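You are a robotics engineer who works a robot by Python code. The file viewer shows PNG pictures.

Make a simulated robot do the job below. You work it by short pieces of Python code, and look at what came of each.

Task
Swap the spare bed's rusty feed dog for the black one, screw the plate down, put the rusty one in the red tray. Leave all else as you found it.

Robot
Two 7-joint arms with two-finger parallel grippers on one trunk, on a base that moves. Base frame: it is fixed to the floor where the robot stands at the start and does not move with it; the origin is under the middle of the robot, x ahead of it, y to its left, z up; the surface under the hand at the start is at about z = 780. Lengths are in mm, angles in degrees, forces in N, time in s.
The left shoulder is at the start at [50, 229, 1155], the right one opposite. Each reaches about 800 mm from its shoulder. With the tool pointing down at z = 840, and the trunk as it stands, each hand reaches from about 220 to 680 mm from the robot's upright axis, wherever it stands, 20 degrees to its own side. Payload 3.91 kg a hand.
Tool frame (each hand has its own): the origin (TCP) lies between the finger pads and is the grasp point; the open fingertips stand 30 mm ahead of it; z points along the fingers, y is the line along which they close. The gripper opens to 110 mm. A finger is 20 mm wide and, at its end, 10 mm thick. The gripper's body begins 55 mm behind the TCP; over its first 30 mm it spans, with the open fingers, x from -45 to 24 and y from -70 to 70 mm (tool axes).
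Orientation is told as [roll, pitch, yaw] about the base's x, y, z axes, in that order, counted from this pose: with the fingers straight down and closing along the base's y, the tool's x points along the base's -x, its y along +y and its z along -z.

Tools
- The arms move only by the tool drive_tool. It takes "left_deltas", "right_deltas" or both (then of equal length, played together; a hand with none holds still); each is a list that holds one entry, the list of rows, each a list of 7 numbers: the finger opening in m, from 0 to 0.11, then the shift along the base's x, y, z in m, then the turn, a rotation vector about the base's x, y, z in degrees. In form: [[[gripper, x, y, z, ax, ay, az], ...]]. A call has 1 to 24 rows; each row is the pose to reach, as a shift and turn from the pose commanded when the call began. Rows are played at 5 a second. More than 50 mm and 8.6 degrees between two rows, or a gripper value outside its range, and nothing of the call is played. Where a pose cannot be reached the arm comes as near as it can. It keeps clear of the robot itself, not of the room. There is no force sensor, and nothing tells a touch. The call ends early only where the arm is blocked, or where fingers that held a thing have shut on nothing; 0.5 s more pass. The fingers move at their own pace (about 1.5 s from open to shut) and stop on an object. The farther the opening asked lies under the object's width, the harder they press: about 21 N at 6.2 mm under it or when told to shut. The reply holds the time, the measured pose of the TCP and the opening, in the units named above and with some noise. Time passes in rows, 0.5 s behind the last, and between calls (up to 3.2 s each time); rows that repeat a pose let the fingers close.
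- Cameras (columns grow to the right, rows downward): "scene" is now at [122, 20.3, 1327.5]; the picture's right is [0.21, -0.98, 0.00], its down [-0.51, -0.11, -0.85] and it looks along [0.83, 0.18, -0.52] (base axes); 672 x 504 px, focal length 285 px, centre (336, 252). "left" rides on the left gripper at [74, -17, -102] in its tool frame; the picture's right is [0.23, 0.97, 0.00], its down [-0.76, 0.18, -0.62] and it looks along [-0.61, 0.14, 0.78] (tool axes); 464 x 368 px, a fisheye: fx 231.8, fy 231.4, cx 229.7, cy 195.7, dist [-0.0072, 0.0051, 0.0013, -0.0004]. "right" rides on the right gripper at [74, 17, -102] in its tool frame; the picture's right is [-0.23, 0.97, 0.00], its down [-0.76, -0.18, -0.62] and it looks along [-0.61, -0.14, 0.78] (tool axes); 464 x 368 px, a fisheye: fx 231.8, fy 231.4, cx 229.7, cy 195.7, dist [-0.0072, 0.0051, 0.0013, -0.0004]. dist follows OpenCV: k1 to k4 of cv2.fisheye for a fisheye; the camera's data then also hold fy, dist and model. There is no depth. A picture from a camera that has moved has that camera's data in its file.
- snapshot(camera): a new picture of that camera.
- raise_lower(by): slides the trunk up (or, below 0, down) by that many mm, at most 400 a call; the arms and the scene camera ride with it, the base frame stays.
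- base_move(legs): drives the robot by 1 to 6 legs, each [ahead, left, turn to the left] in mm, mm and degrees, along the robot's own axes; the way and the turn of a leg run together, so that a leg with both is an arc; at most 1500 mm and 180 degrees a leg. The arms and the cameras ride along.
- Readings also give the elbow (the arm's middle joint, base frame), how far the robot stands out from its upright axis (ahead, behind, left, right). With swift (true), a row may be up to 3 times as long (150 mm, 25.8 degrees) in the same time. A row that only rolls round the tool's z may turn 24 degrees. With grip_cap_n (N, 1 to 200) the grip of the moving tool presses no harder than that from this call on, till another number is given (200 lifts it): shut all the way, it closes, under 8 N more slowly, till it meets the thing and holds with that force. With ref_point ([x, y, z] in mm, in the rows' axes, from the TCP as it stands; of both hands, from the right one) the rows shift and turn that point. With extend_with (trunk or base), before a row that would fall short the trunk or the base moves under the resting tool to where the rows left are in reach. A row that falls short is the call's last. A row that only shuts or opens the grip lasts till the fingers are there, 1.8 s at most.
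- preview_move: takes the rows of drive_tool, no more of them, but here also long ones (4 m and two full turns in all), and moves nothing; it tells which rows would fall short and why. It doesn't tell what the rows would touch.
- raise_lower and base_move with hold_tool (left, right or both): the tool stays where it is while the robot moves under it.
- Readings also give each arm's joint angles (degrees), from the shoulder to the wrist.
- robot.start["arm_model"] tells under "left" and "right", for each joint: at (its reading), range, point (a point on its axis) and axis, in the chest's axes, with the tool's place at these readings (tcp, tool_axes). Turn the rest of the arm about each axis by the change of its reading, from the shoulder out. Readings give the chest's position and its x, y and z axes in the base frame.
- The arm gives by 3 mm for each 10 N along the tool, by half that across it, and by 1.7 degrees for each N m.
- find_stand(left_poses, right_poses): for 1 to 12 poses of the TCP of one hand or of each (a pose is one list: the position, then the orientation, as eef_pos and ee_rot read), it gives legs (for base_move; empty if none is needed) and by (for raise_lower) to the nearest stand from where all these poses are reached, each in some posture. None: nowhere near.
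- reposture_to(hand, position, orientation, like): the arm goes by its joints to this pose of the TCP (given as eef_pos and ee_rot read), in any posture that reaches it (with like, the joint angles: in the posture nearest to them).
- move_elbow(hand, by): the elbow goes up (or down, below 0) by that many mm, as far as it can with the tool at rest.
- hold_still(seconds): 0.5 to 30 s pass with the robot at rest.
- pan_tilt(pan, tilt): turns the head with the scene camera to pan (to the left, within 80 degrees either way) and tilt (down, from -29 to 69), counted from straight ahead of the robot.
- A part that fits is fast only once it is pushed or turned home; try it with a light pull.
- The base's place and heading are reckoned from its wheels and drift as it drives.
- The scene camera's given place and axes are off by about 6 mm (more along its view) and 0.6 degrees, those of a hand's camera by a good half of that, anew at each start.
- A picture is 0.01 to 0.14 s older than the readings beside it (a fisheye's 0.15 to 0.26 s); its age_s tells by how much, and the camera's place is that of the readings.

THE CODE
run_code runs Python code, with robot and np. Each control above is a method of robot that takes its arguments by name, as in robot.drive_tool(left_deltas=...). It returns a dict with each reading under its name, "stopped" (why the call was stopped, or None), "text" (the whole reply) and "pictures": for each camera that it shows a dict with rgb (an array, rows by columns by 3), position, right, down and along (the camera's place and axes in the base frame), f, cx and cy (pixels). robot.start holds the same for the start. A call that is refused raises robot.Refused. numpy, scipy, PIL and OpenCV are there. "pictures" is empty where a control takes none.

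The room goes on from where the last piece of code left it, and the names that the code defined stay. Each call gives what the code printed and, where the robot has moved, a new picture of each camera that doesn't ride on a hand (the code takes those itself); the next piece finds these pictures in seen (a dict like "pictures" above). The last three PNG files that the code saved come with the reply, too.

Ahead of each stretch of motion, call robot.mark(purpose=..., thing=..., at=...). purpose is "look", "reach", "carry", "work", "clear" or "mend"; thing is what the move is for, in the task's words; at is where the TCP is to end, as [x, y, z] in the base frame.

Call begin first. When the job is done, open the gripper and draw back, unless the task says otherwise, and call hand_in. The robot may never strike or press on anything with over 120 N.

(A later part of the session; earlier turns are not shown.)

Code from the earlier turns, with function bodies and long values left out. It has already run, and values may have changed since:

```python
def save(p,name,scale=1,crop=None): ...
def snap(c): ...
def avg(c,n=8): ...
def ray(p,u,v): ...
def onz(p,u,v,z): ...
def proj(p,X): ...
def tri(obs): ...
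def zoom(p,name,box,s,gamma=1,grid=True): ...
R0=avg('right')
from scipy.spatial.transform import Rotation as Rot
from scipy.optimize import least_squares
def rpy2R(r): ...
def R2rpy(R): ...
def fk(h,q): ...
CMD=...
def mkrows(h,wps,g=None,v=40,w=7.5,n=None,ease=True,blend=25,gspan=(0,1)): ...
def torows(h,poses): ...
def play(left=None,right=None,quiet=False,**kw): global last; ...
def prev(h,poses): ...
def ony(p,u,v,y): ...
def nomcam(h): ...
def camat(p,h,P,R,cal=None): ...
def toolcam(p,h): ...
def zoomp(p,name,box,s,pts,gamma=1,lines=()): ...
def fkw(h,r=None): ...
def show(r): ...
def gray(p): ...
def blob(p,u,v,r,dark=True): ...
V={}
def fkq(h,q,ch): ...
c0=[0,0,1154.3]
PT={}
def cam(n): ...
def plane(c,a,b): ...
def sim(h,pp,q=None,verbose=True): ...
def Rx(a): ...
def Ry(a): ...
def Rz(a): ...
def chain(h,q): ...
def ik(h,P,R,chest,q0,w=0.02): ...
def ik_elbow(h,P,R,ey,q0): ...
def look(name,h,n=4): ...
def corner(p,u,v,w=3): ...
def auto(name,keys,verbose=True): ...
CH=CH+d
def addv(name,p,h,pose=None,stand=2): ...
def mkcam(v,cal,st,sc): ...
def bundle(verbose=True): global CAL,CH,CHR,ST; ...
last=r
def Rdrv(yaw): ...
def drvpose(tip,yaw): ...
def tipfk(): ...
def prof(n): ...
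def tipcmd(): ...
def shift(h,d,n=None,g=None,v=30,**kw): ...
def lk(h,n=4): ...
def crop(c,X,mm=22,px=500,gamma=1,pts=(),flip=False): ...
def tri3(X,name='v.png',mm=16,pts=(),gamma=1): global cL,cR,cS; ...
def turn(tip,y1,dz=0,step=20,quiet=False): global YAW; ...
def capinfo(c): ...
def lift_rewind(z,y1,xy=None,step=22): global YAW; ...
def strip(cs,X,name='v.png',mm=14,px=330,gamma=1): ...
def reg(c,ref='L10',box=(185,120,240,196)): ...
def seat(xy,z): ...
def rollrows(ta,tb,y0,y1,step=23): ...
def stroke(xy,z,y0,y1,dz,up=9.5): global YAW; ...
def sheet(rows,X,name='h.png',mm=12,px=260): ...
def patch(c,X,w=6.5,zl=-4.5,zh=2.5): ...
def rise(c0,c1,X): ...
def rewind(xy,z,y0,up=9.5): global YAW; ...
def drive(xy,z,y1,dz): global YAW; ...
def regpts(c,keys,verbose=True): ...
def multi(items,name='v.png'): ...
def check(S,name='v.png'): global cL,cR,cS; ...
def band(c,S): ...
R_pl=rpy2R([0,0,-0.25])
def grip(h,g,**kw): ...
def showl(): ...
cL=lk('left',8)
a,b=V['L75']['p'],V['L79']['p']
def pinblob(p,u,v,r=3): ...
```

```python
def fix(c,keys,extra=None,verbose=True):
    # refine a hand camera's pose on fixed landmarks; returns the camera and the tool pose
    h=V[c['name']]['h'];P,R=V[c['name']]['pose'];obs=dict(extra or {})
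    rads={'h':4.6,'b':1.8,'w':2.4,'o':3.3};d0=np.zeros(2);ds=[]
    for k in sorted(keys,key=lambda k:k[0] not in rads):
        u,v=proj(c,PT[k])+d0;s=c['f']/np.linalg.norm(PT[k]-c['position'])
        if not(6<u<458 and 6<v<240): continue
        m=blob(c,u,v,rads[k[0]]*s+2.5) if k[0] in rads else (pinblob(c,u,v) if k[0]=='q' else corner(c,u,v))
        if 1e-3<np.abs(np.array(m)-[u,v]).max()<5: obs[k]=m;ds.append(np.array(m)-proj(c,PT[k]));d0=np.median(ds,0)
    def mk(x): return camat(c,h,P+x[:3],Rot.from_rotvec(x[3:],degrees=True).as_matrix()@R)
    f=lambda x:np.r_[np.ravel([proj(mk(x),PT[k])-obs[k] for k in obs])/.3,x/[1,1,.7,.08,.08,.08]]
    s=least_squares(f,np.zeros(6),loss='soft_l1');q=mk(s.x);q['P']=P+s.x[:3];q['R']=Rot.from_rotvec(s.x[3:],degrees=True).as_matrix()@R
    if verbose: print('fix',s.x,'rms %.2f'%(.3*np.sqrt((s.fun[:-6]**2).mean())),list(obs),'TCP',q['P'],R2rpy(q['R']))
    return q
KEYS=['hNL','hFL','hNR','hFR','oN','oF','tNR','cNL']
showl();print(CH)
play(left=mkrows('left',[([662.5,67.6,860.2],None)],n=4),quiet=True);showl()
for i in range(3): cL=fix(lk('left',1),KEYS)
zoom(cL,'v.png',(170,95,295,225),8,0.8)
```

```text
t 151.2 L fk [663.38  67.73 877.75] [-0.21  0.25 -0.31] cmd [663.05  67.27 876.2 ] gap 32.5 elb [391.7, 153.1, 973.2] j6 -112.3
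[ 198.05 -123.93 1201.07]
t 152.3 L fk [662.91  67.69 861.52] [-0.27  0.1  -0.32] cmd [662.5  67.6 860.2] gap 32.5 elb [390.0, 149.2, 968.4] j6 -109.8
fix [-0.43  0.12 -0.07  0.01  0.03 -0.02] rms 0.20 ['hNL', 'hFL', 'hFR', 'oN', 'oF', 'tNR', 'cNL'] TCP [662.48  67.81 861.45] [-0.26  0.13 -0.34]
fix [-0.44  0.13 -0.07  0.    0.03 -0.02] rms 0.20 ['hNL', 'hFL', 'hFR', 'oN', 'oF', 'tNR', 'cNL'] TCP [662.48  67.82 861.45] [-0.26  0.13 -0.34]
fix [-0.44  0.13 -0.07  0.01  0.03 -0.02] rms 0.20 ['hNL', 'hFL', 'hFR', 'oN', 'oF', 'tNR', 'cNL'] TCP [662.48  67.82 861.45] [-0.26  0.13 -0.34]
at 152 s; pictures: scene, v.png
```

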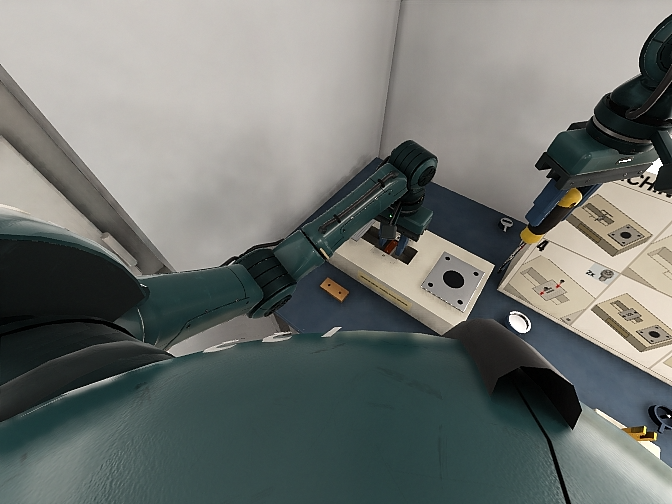

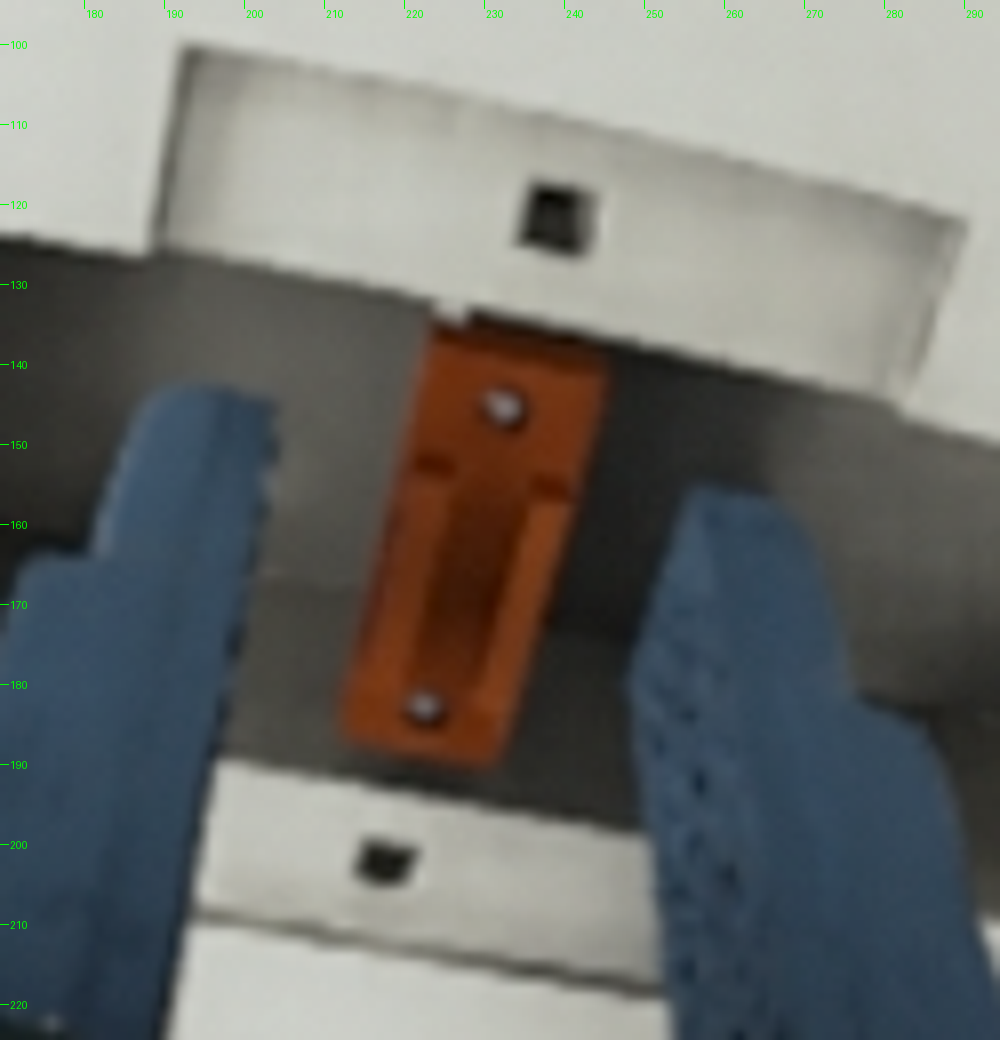

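```python
p,R,g=CMD['left'];p=p+[0,0.2,-0.7]
play(left=[(p,R,g),(p,R,0)],quiet=True);showl()
DGref=fix(lk('left',8),KEYS)
robot.mark(purpose='work',thing='rusty feed dog',at=(p+[0,0,8]).tolist())
shift('left',[0,0,8],n=4,quiet=True);showl()
cL=fix(lk('left'),KEYS)
multi([(DGref,(228,160),55,6,.8),(cL,(228,160),55,6,.8)])
```

```text
t 153.2 L fk [661.76  68.15 860.02] [-0.11  0.21 -0.23] cmd [662.5  67.8 859.5] gap 12.8 elb [389.0, 150.8, 968.1] j6 -109.8
fix [ 0.06 -0.35 -0.54 -0.04  0.01 -0.06] rms 0.30 ['hNL', 'hFL', 'hFR', 'oN', 'oF', 'tNR', 'cNL'] TCP [661.83  67.8  859.48] [-0.16  0.22 -0.29]
t 154.3 L fk [661.92  67.55 867.05] [-0.19  0.13 -0.34] cmd [662.5  67.8 867.5] gap 12.8 elb [392.0, 154.7, 968.4] j6 -110.8
fix [ 0.05  0.19 -0.74 -0.03  0.01 -0.01] rms 0.21 ['hNL', 'hFL', 'hFR', 'oN', 'oF', 'tNR', 'cNL'] TCP [661.98  67.74 866.31] [-0.22  0.14 -0.35]
box (173, 105) s 6 x0 0
box (173, 105) s 6 x0 660
at 154 s; pictures: scene, v.png
```

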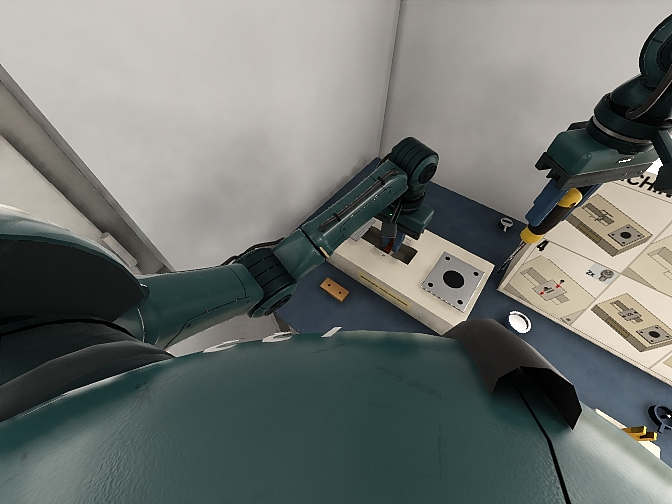

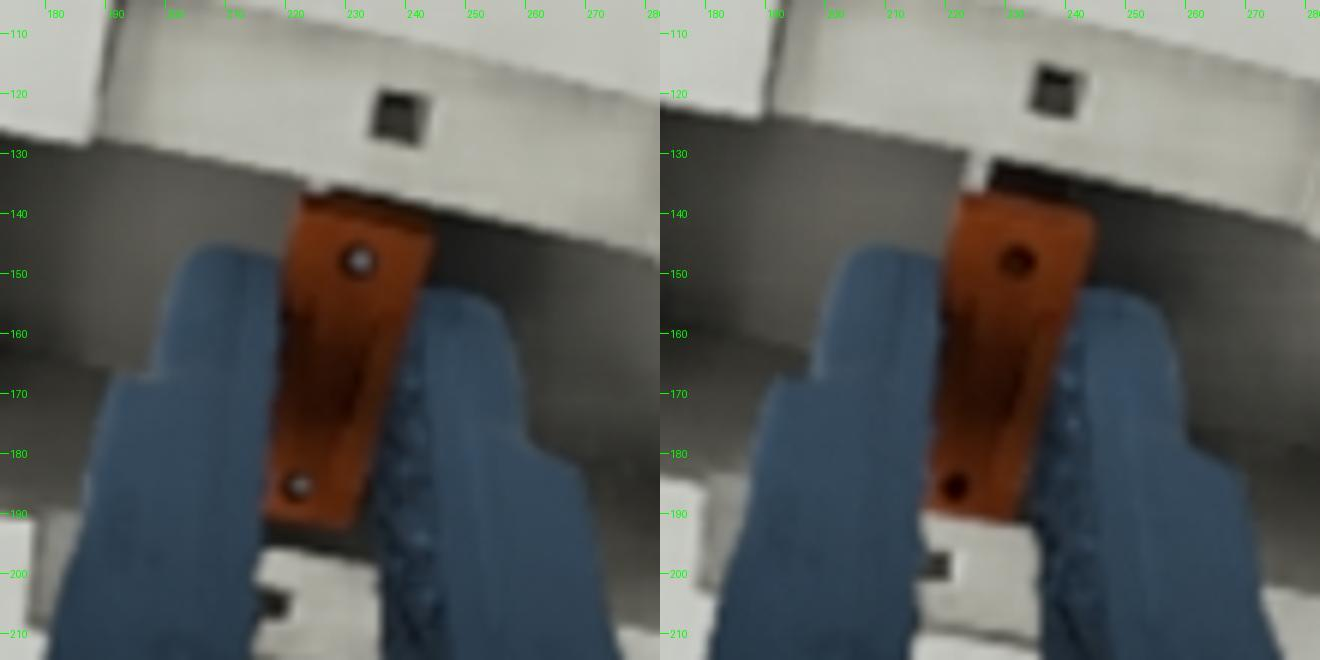

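```python
DGlift=cL
pl=mkrows('left',[([662,68,888],None),([565,-20,892],[0,0,-30]),([505,-190,875],[0,0,-65]),([495,-272,858],[0,0,-80])])
sim('left',pl);r=robot.preview_move(left_deltas=torows('left',pl));print(r['text'])
if 'every row' in r['text']:
    robot.mark(purpose='carry',thing='rusty feed dog',at=[495,-275,813])
    play(left=pl);cL=lk('left');save(cL,'l.png',2)
```

```text
left rows 13 q [ 52. -22. -90.  77.  52. -93.   2.] err 11.0 elbow end [ 435.   39. 1030.] max y 192.0 min z 972.0
left hand would fall short: row 12, 13 (row 12: the arm would meet the robot's body; short by 13.0 mm and 2.0 degrees; no clear posture reaches the last pose from here; it does with the base -71.0 mm ahead and -71.0 to the left; it does with the tool turned by [-9.0, -12.0, 0.0] degrees about the base axes; with extend_with the robot looks for a place from which the rows are in reach)
at 154 s; pictures: scene
```

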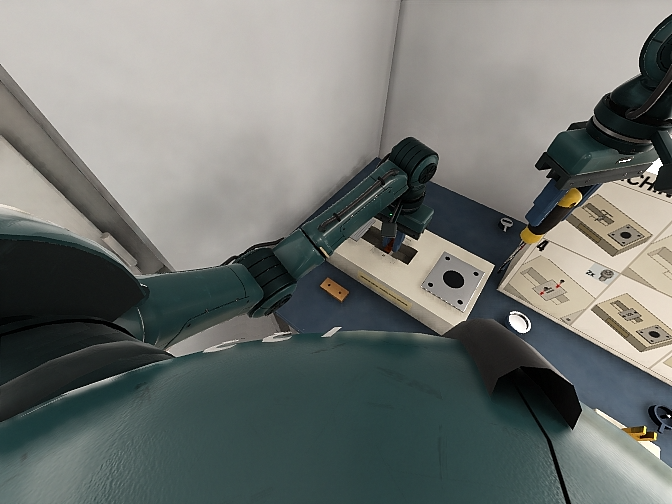

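```python
c=cam('L7');print([onz(c,u,v,798) for u,v in [(92,185),(134,196)]])
addv('R0',R0,'right',fkq('right',[82.24,36.99,-66.22,113.92,-87.97,109.94,-104.0],c0),0);c=cam('R0')
print([onz(c,u,v,798) for u,v in [(192,179),(183,133.5),(125.5,145.5)]])
for tilt in (6,9,12,15):
    Rt=Rx(-tilt)@rpy2R([0,0,-88])
    pl=mkrows('left',[([662,68,888],None),([565,-20,892],[0,0,-30]),([515,-185,875],Rx(-tilt*.7)@rpy2R([0,0,-70])),([505,-264,852],Rt)])
    r=robot.preview_move(left_deltas=torows('left',pl+[(np.array([505,-264,812.]),Rt,0)]));print(tilt,r['text'][:150])
    if 'every row' in r['text']: sim('left',pl);break
```

```text
[array([ 455.49, -216.71,  798.  ]), array([ 533.66, -222.53,  798.  ])]
[array([ 534.32, -234.03,  798.  ]), array([ 444.4 , -220.51,  798.  ]), array([ 436.35, -328.76,  798.  ])]
6 every row is in reach
left rows 14 q [ 43. -21. -81.  77.  42. -96. -14.] err 0.0 elbow end [408.  37. 997.] max y 192.0 min z 973.0
at 154 s; pictures: scene
```

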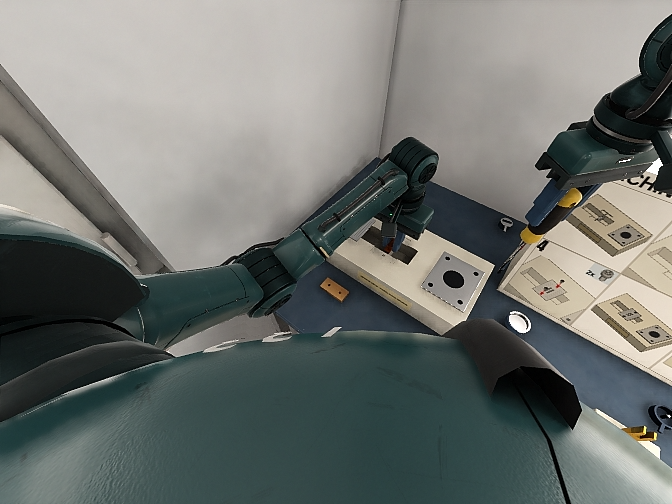

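```python
robot.mark(purpose='carry',thing='rusty feed dog',at=[500,-264,813])
play(left=pl);cL=lk('left');save(cL,'l.png',2);print(cL['name'])
```

```text
t 157.4 stopped: None | chest [196.9, -123.3, 1202.4] [-422.0, 81.0]
  l cmd [ 505. -264.  852.] [ -0.21  -6.   -87.99] gap 12.8 | meas-cmd [ 0.2 -0.2  0.1] fk-cmd [ 0.33  0.87 -0.36] [-0.09 -0.22  0.19] 
     q [50.4, -20.0, -87.6, 77.1, 50.9, -90.3, -9.1] elb [430.0, 47.6, 1023.5]
  r cmd [ 691.66 -134.65 1063.41] [-0.08 -0.28 50.07] gap 31.8 | meas-cmd [ 1.74 -1.25  0.89] fk-cmd [ 2.58 -0.38 -1.25] [0.1  0.14 0.31] 
     q [103.8, 35.3, -99.3, 96.3, -79.0, 87.3, -155.2] elb [596.9, -422.7, 1260.5]
L87
at 157 s; pictures: scene, l.png
```

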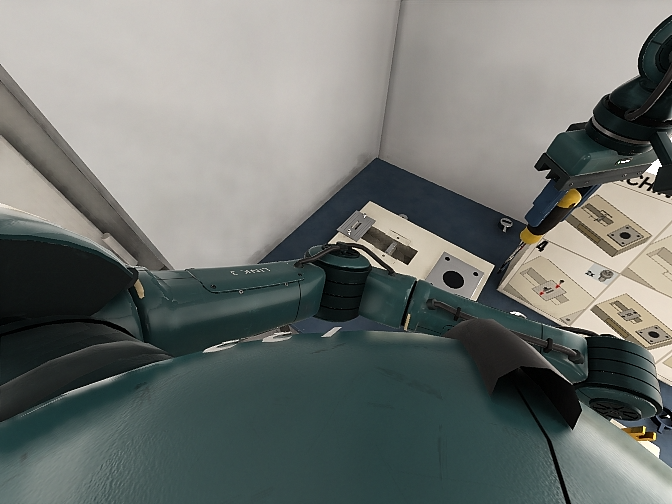

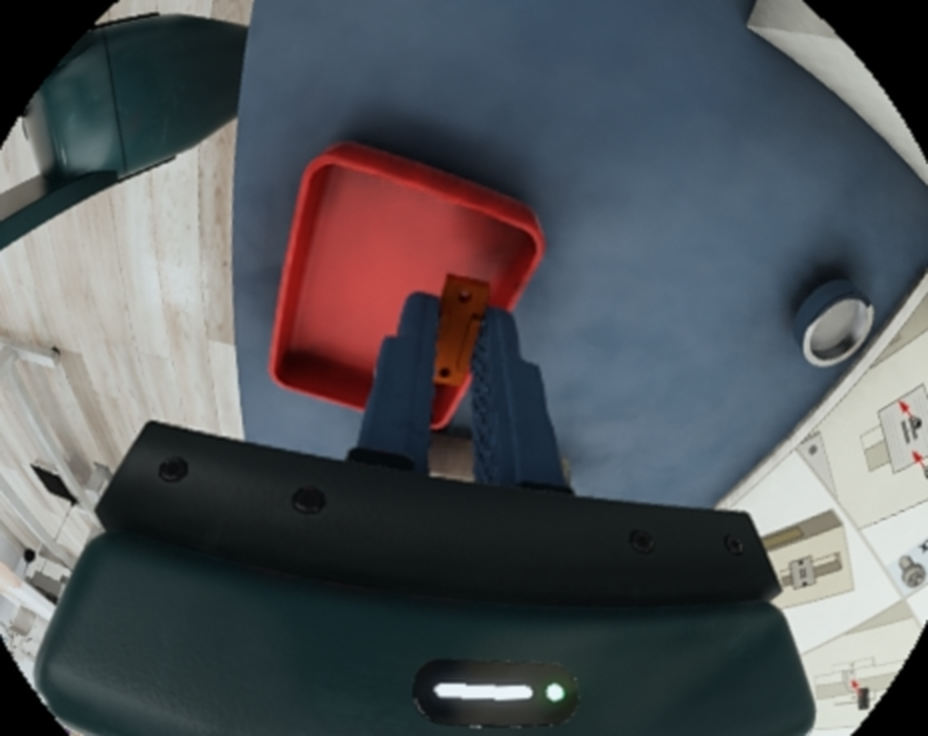

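```python
print(tri([(cL,168,70),(cam('L7'),92,185),(cam('R0'),183,133.5)]),tri([(cL,274,113),(cam('L7'),134,196),(cam('R0'),192,179)]))
print([onz(cL,u,v,796) for u,v in [(165,70),(275,112),(133,190),(222,216)]])
pl=mkrows('left',[([495,-264,830],None),([494,-264,811.5],None)],v=14)
r=robot.preview_move(left_deltas=torows('left',pl));print(r['text'])
if 'every row' in r['text']:
    play(left=pl,quiet=True);showl();cL=lk('left');save(cL,'l.png',2)
```

```text
(array([ 449.53, -224.58,  786.5 ]), [array([-2. , -0.1]), array([ 0.4, -0.4]), array([-0.1,  0.5])]) (array([ 532.36, -232.59,  793.52]), [array([ 3.4, -1.9]), array([0.2, 3.1]), array([ 0.7, -2.4])])
[array([ 451.05, -222.02,  796.  ]), array([ 530.23, -232.92,  796.  ]), array([ 431.16, -339.2 ,  796.  ]), array([ 521.47, -349.89,  796.  ])]
every row is in reach
t 158.6 L fk [ 495.02 -264.32  813.9 ] [ -0.04  -6.02 -87.75] cmd [ 494.  -264.   811.5] gap 12.8 elb [422.0, 47.1, 1005.7] j6 -86.1
at 159 s; pictures: scene, l.png
```

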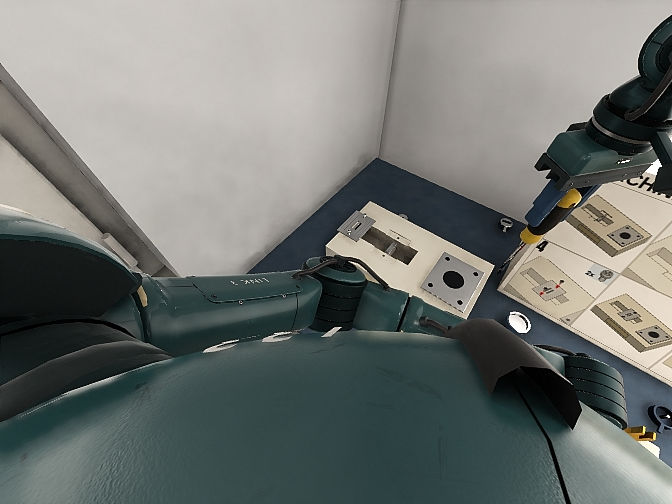

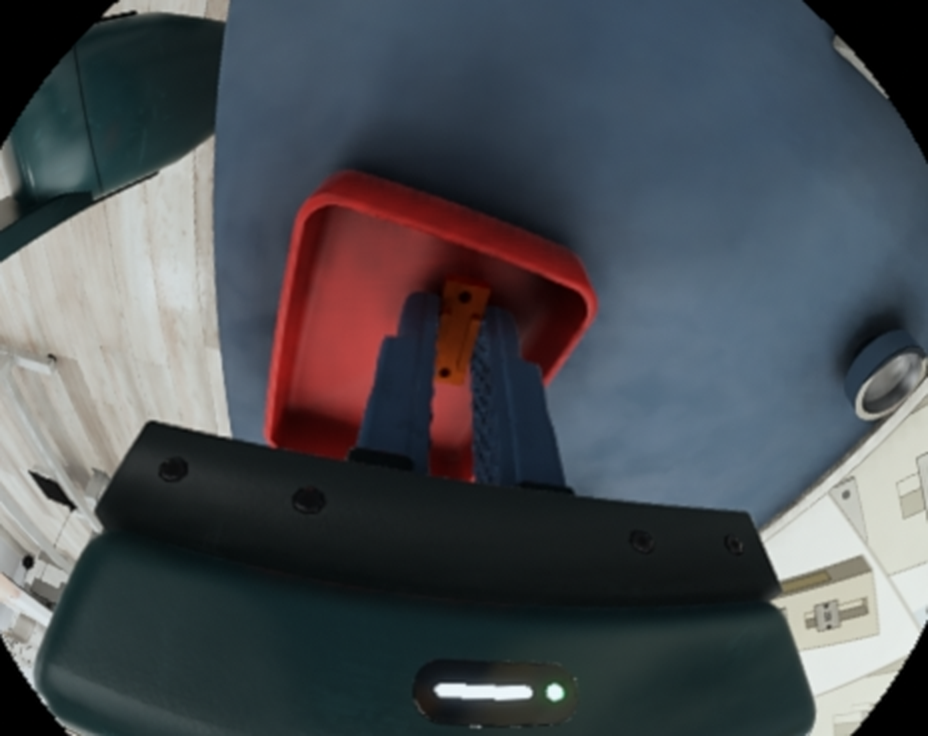

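```python
robot.mark(purpose='clear',thing='rusty feed dog',at=[497,-260,848])
grip('left',28,quiet=True)
play(left=mkrows('left',[([497,-260,848],None)],n=2),quiet=True)
cT=lk('left',1)
robot.mark(purpose='reach',thing='black feed dog',at=[506.5,-83.5,809])
pl=mkrows('left',[([502,-190,850],None),([506.5,-83.5,830],[0,0,-89])])
play(left=pl,quiet=True);showl();cL=lk('left',8);print(cL['name'])
save(cT,'r.png',1.5);save(cL,'l.png',2);zoom(cL,'v.png',(195,115,265,190),12,0.45)
```

```text
t 161.6 L fk [507.56 -82.89 832.03] [ -0.08  -0.07 -88.65] cmd [506.5 -83.5 830. ] gap 27.9 elb [417.6, 203.9, 1017.8] j6 -93.7
L90
at 162 s; pictures: scene, r.png, l.png, v.png
```

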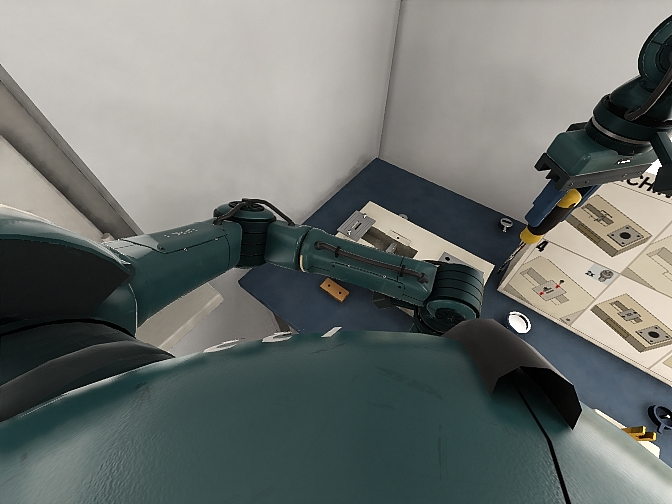

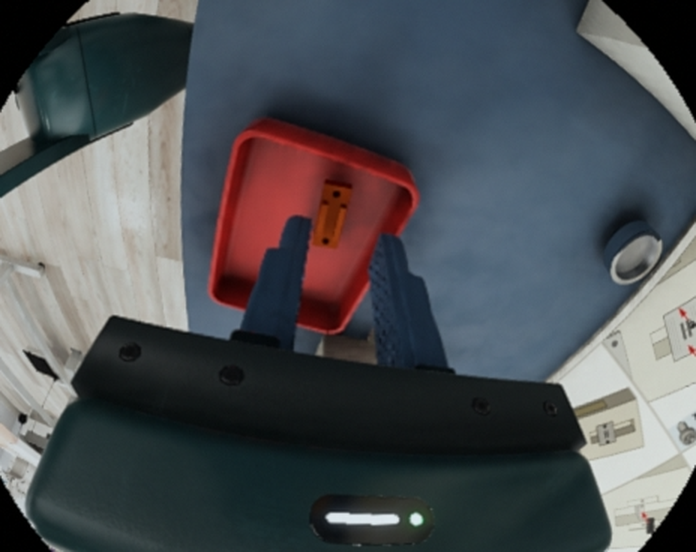

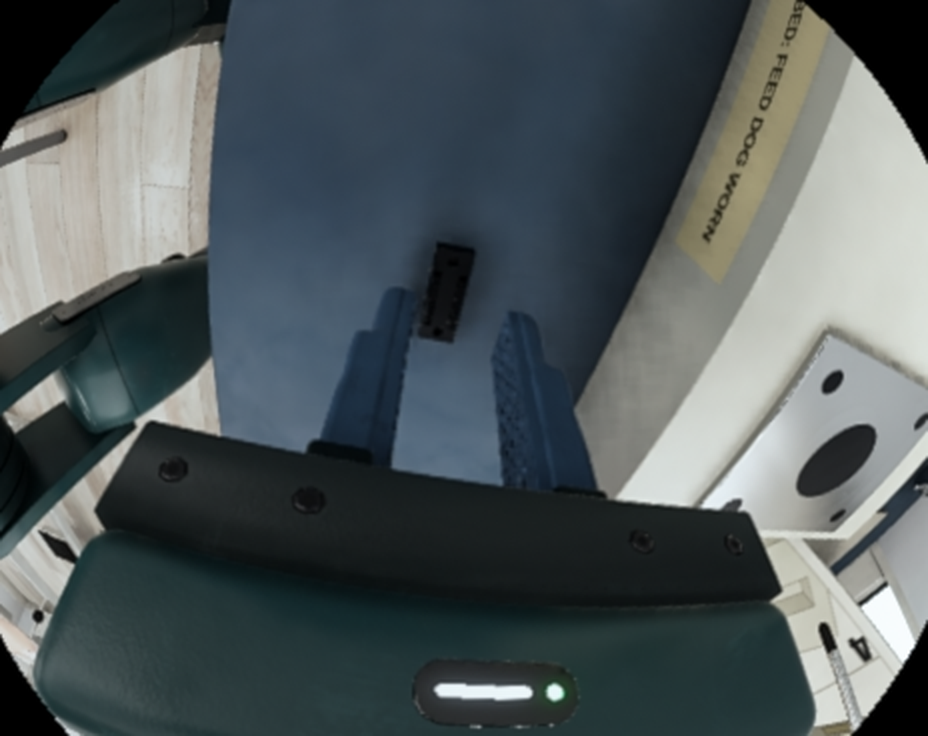

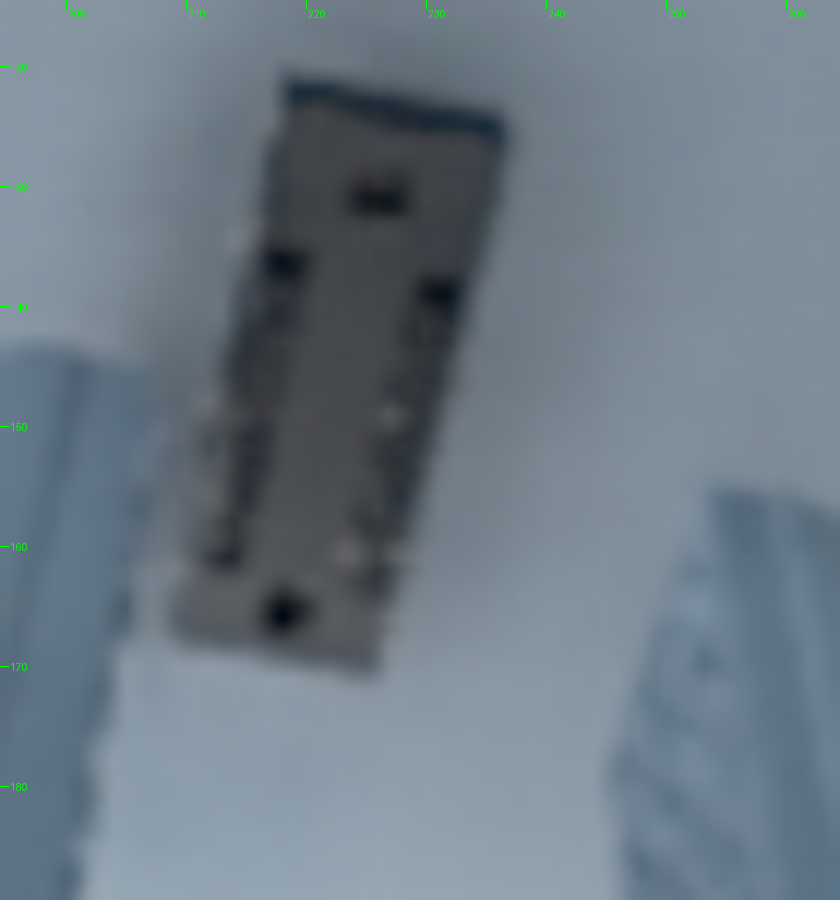

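```python
for z in (782.5,783.5):
    h1,h2=onz(cL,226,130.5,z),onz(cL,218.1,165.5,z);print(z,h1,h2,np.linalg.norm(h1-h2),(h1+h2)/2,np.degrees(np.arctan2(*(h1-h2)[[1,0]])))
print('corners',[onz(cL,u,v,z) for u,v,z in [(218,120.8,779),(237,124.2,779),(208.8,168,783.3),(225.7,171,783.3)]])
print('teeth',[onz(cL,u,v,z) for u,v,z in [(218.5,135,783.3),(231.5,137.3,783.3),(212.8,162.3,788.5),(225.3,164.3,788.5)]])
c=DGref
print('rusty holes',onz(c,232.4,147.7,835),onz(c,222.1,185.3,835),'ends',onz(c,233.7,138.3,830.7),onz(c,223,191.5,835))
c=cam('L79');print('rusty teeth',onz(c,225.5,138.8,835),onz(c,238.7,141.3,835))
print(tri([(cL,226,130.5),(cam('L7'),120.5,98)]),tri([(cL,218.1,165.5),(cam('L7'),120,117.7)]))
print(onz(cL,*blob(cL,416,191,8),843.7)-PT['hNL'],onz(cL,*blob(cL,419,257.5,5),843.7)-PT['hNR'])
```

```text
782.5 [503.1  -69.17 782.5 ] [504.24 -98.75 782.5 ] 29.60478469837587 [503.67 -83.96 782.5 ] 92.2085647228068
783.5 [503.02 -68.77 783.5 ] [504.15 -98.16 783.5 ] 29.4104592593612 [503.58 -83.46 783.5 ] 92.2085647228068
corners [array([496.12, -64.64, 779.  ]), array([509.75, -63.85, 779.  ]), array([ 497.73, -102.2 ,  783.3 ]), array([ 510.97, -101.68,  783.3 ])]
teeth [array([498.75, -73.51, 783.3 ]), array([508.09, -73.  , 783.3 ]), array([499.32, -93.46, 788.5 ]), array([508.57, -92.88, 788.5 ])]
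rusty holes [648.1  68.1 835. ] [677.22  67.76 835.  ] ends [643.6   67.92 830.7 ] [682.25  69.43 835.  ]
rusty teeth [652.91  63.73 835.  ] [652.74  72.97 835.  ]
(array([502.85, -69.  , 784.21]), [array([-0.3,  0.6]), array([ 0.1, -0.3])]) (array([503.91, -98.41, 784.09]), [array([-0.4,  0.6]), array([ 0.2, -0.3])])
[-0.7   1.55  0.03] [78.21  2.27 -0.03]
at 162 s; pictures: none, as the robot has not moved
```

```python
play(left=mkrows('left',[([503.3,-83.5,820],[0,0,-88]),([503.3,-83.5,808.8],None)],n=4),quiet=True);showl()
cL=lk('left',8);zoom(cL,'v.png',(190,125,270,205),10,0.45)
```

```text
t 162.9 L fk [503.21 -83.76 809.45] [ -0.04   0.02 -87.89] cmd [503.3 -83.5 808.8] gap 27.9 elb [409.5, 203.3, 1008.6] j6 -91.3
at 163 s; pictures: scene, v.png
```

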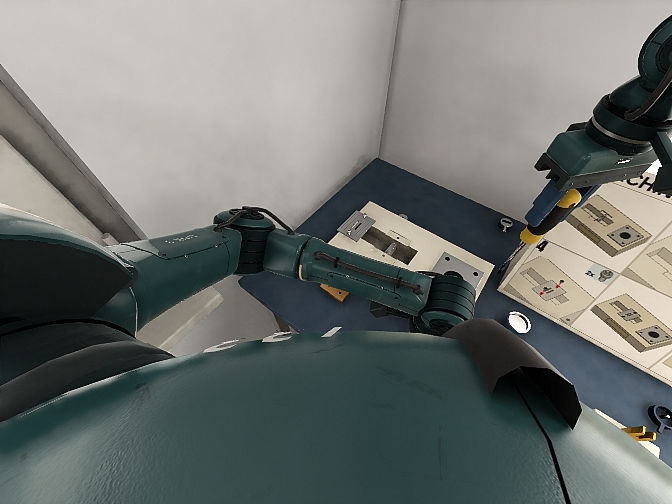

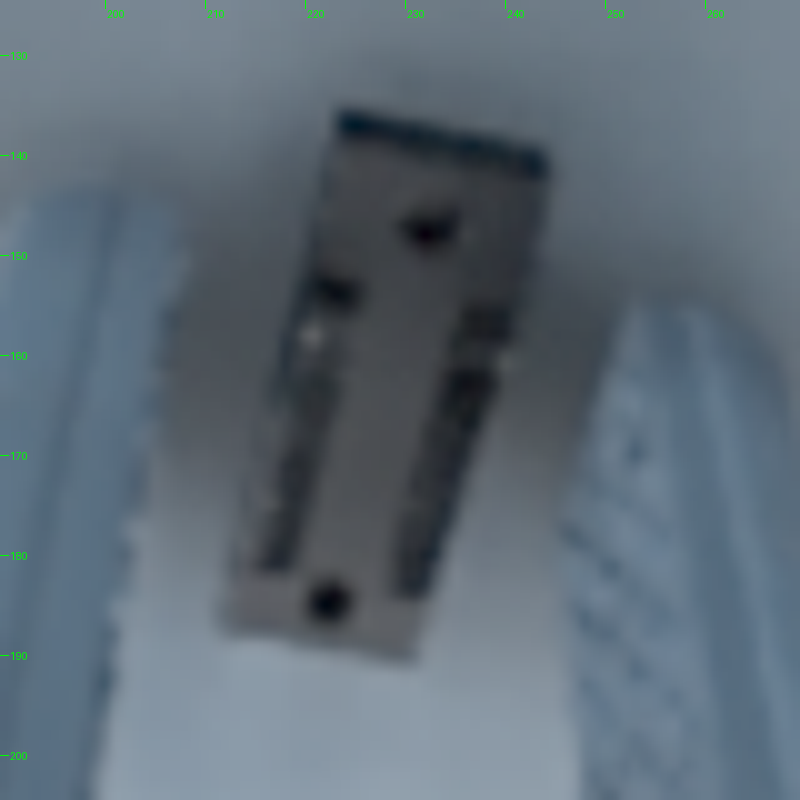

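```python
grip('left',0,quiet=True);showl()
cG=lk('left',4)
pl=mkrows('left',[([505,-82,850],None),([530,-58,890],[0,0,-70]),([650,58,890],[0,0,-6]),([662,67.8,876],R_pl)],v=35)
sim('left',pl);r=robot.preview_move(left_deltas=torows('left',pl));print(r['text'])
if 11<last['left_finger_gap']<15 and 'every row' in r['text']:
    robot.mark(purpose='carry',thing='black feed dog',at=[662,67.8,859.5])
    play(left=pl,quiet=True);showl();cL=fix(lk('left',8),KEYS)
    multi([(cG,(228,160),50,6.5,.5),(cL,(228,160),50,6.5,.5)])
```

```text
t 163.4 L fk [503.3  -84.08 809.45] [ -0.02  -0.08 -87.99] cmd [503.3 -83.5 808.8] gap 13.1 elb [409.5, 203.3, 1008.6] j6 -91.2
left rows 15 q [ 55.  15. -62.  79.  53. -98.  37.] err 0.0 elbow end [ 416.  237. 1035.] max y 241.0 min z 1011.0
every row is in reach
t 166.8 L fk [664.19  68.78 877.05] [ 0.02 -0.06 -0.32] cmd [662.   67.8 876. ] gap 13.0 elb [420.4, 234.3, 1036.6] j6 -98.2
fix [-0.45 -0.5   0.83 -0.    0.02 -0.07] rms 0.11 ['hNL', 'hFL', 'hNR', 'hFR', 'oN', 'tNR', 'cNL'] TCP [663.74  68.28 877.88] [ 0.02 -0.04 -0.39]
box (178, 110) s 6.5 x0 0
box (178, 110) s 6.5 x0 650
at 167 s; pictures: scene, v.png
```

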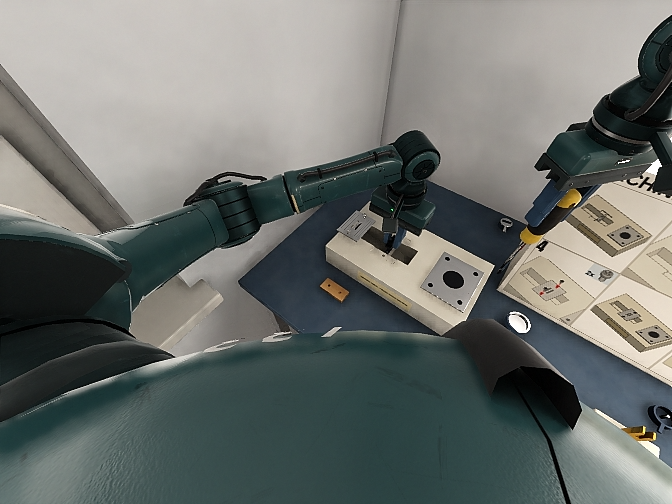

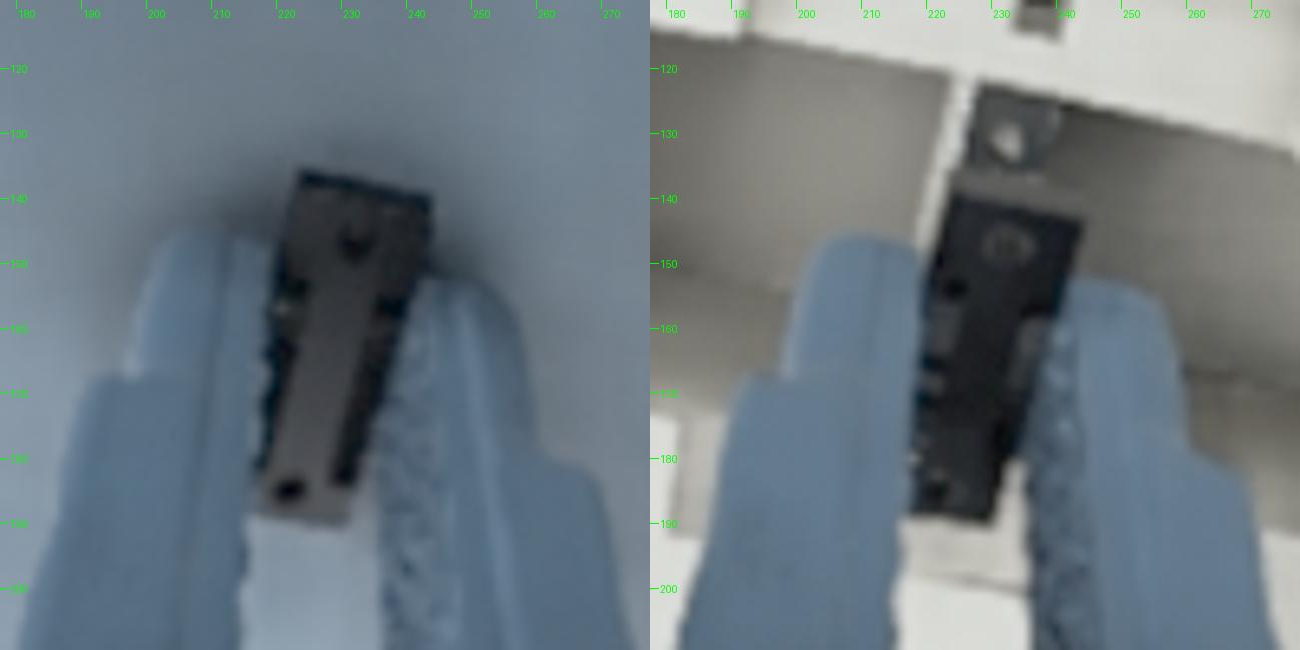

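```python
K2=['hNL','hFL','hFR','hNR','oN','tNR','cNL']
DGl=fix(DGlift if 'P' not in DGlift else dict(cam(DGlift['name']),name=DGlift['name']),K2);DGr=fix(dict(cam(DGref['name']),name=DGref['name']),K2)
play(left=mkrows('left',[([661.3,67.6,865],None)],n=3),quiet=True);showl();cL=fix(lk('left',8),K2)
multi([(DGl,(228,155),45,7,.6),(cL,(228,155),45,7,.6)])
```

```text
fix [ 0.04  0.24 -0.65 -0.02 -0.01 -0.01] rms 0.12 ['hNL', 'hFL', 'hFR', 'oN', 'tNR', 'cNL'] TCP [661.96  67.79 866.39] [-0.22  0.12 -0.34]
fix [ 0.12 -0.4  -0.48 -0.02 -0.01 -0.08] rms 0.16 ['hNL', 'hFL', 'hFR', 'oN', 'tNR', 'cNL'] TCP [661.89  67.74 859.55] [-0.13  0.2  -0.31]
t 167.9 L fk [661.77  68.29 864.75] [ 0.07 -0.14 -0.53] cmd [661.3  67.6 865. ] gap 13.0 elb [417.0, 233.4, 1033.4] j6 -96.8
fix [ 0.25 -0.82  1.19  0.01  0.02 -0.03] rms 0.15 ['hNL', 'hFL', 'hFR', 'oN', 'tNR', 'cNL'] TCP [662.02  67.47 865.94] [ 0.08 -0.12 -0.56]
box (183, 110) s 7 x0 0
box (183, 110) s 7 x0 630
at 168 s; pictures: scene, v.png
```

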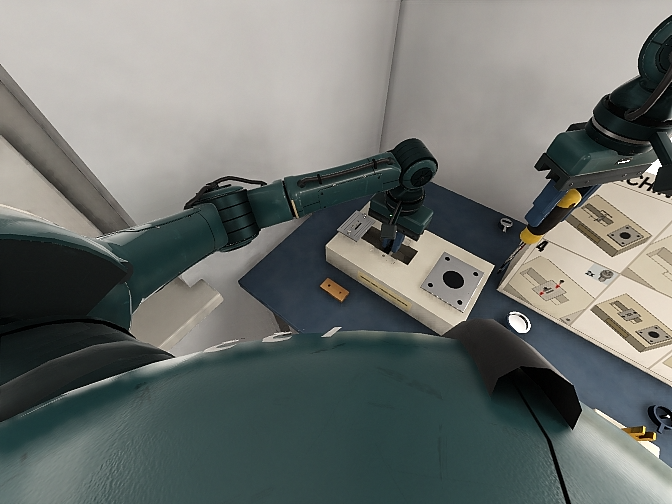

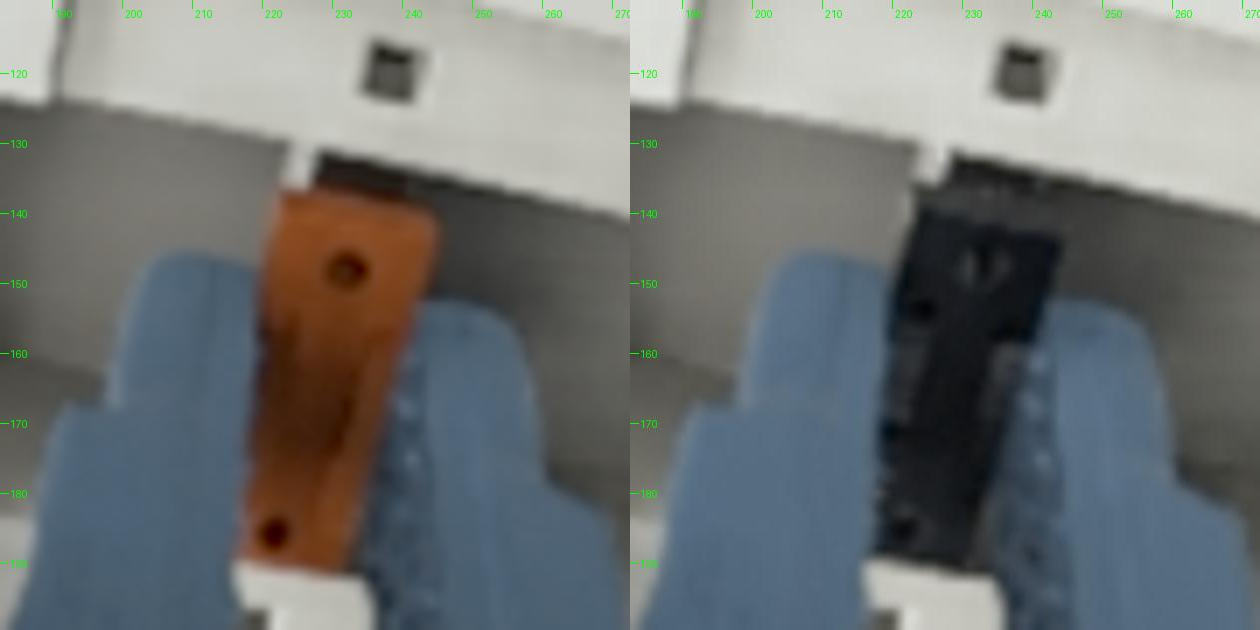

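```python
robot.mark(purpose='work',thing='black feed dog',at=[661.4,67.7,858])
play(left=mkrows('left',[([661.4,67.7,858],None)],n=5),quiet=True);showl();cL=fix(lk('left',8),K2)
multi([(DGr,(228,155),45,7,.6),(cL,(228,155),45,7,.6)])
```

```text
t 169.1 L fk [662.08  67.6  859.1 ] [ 0.01 -0.1   0.03] cmd [661.4  67.7 858. ] gap 13.0 elb [415.5, 233.7, 1031.5] j6 -96.2
fix [ 0.58  0.37  0.89  0.03  0.03 -0.12] rms 0.15 ['hNL', 'hFL', 'hFR', 'oN', 'tNR', 'cNL'] TCP [662.66  67.97 859.99] [ 0.05 -0.07 -0.09]
box (183, 110) s 7 x0 0
box (183, 110) s 7 x0 630
at 169 s; pictures: scene, v.png
```

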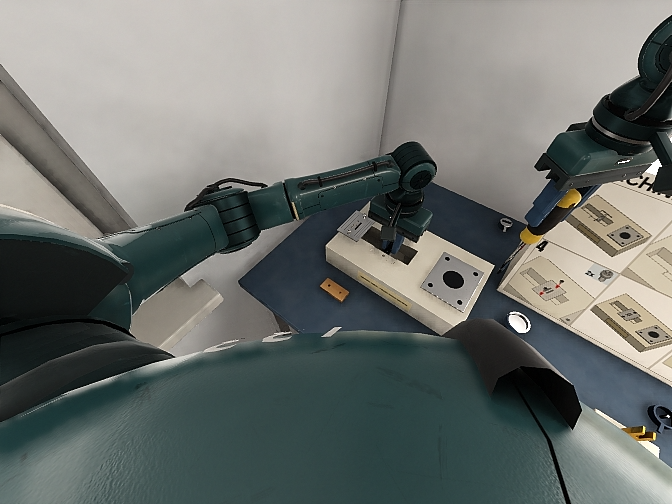

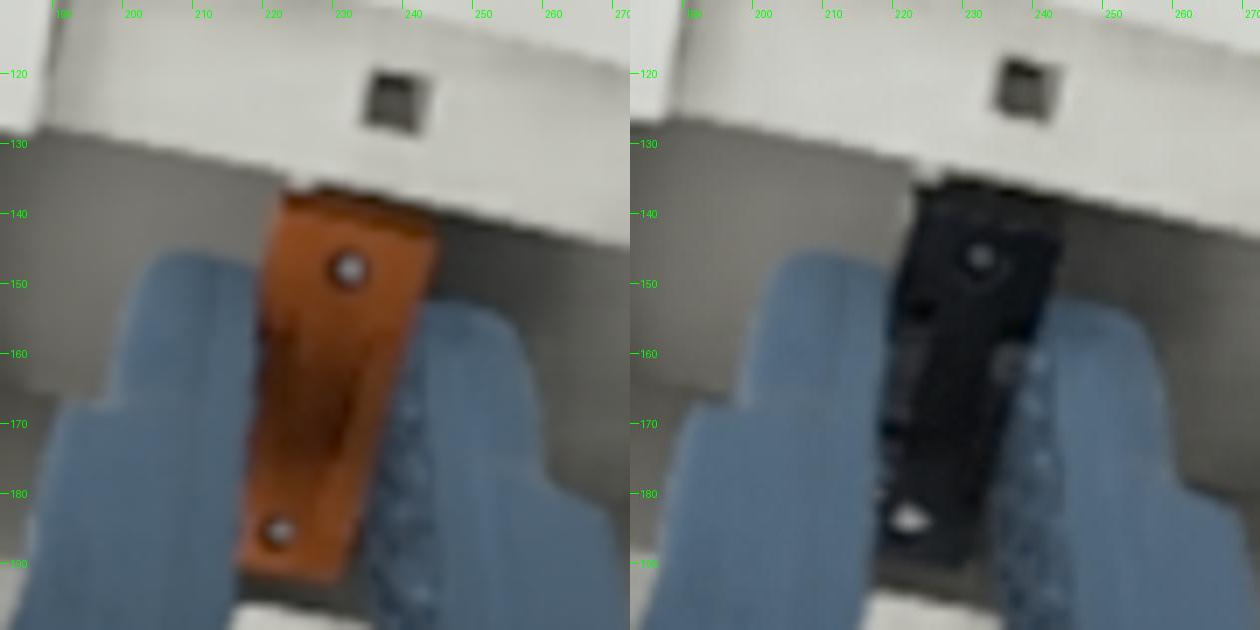

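```python
play(left=mkrows('left',[([661.7,67.7,855],None)],n=2),quiet=True);showl();cP=fix(lk('left',8),K2)
multi([(cL,(228,155),45,7,.6),(cP,(228,155),45,7,.6)])
```

```text
t 169.8 L fk [662.35  67.4  859.11] [-0.05 -0.18 -0.07] cmd [661.7  67.7 855. ] gap 13.0 elb [415.5, 233.7, 1031.5] j6 -96.1
fix [-0.33  0.47  0.8   0.02  0.02  0.  ] rms 0.17 ['hNL', 'hFL', 'hFR', 'oN', 'tNR', 'cNL'] TCP [662.02  67.87 859.9 ] [-0.03 -0.16 -0.06]
box (183, 110) s 7 x0 0
box (183, 110) s 7 x0 630
at 170 s; pictures: scene, v.png
```

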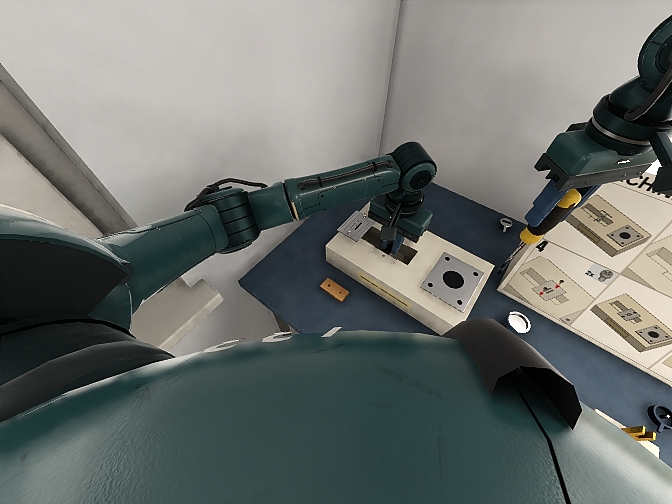

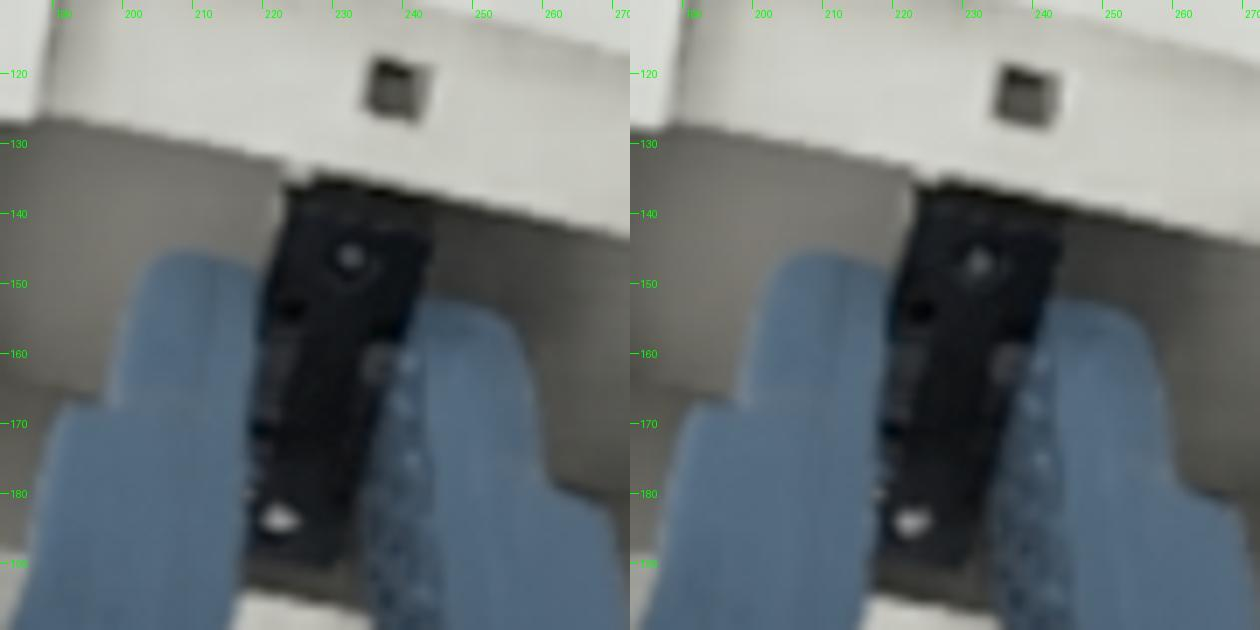

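```python
robot.mark(purpose='clear',thing='black feed dog',at=[662,68,884])
p,R,g=CMD['left'];p=np.array([661.8,67.7,858.8])
play(left=[(p,R,0),(p,R,30)],quiet=True)
play(left=mkrows('left',[([662,68,884],None)],n=3,g=68),quiet=True);showl()
cD=fix(lk('left',8),KEYS)
robot.mark(purpose='reach',thing='plate',at=[663.8,162.5,864])
last=robot.move_elbow(hand='left',by=-55);showl()
cL=fix(lk('left',8),KEYS)
pl=mkrows('left',[([663.3,162,884],None)],v=30);sim('left',pl)
multi([(cam('L79'),(228,150),45,7,.6),(cD,(228,147),45,7,.6)]);zoom(cL,'l.png',(285,120,400,230),9)
```

```text
t 171.6 L fk [662.11  69.9  884.24] [ 0.03 -0.18  0.04] cmd [662.  68. 884.] gap 68.0 elb [417.5, 239.0, 1037.8] j6 -99.4
fix [-0.58 -0.93 -0.27 -0.02  0.01 -0.03] rms 0.13 ['hNL', 'hFL', 'hNR', 'hFR', 'oN', 'oF', 'tNR', 'cNL'] TCP [661.53  68.97 883.97] [ 0.02 -0.17  0.01]
t 172.6 L fk [661.29  68.53 883.45] [-0.18 -0.01 -0.04] cmd [662.  68. 884.] gap 68.0 elb [396.8, 179.9, 984.1] j6 -110.5
fix [ 0.54  0.71  0.7  -0.03  0.    0.02] rms 0.13 ['hNL', 'hFL', 'hNR', 'hFR', 'oN', 'oF', 'tNR', 'cNL'] TCP [661.83  69.24 884.15] [-0.21 -0.   -0.02]
left rows 5 q [  44.   14.  -34.   79.   34. -109.   16.] err 0.0 elbow end [382. 230. 993.] max y 230.0 min z 985.0
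box (183, 105) s 7 x0 0
box (183, 102) s 7 x0 630
at 173 s; pictures: scene, v.png, l.png
```

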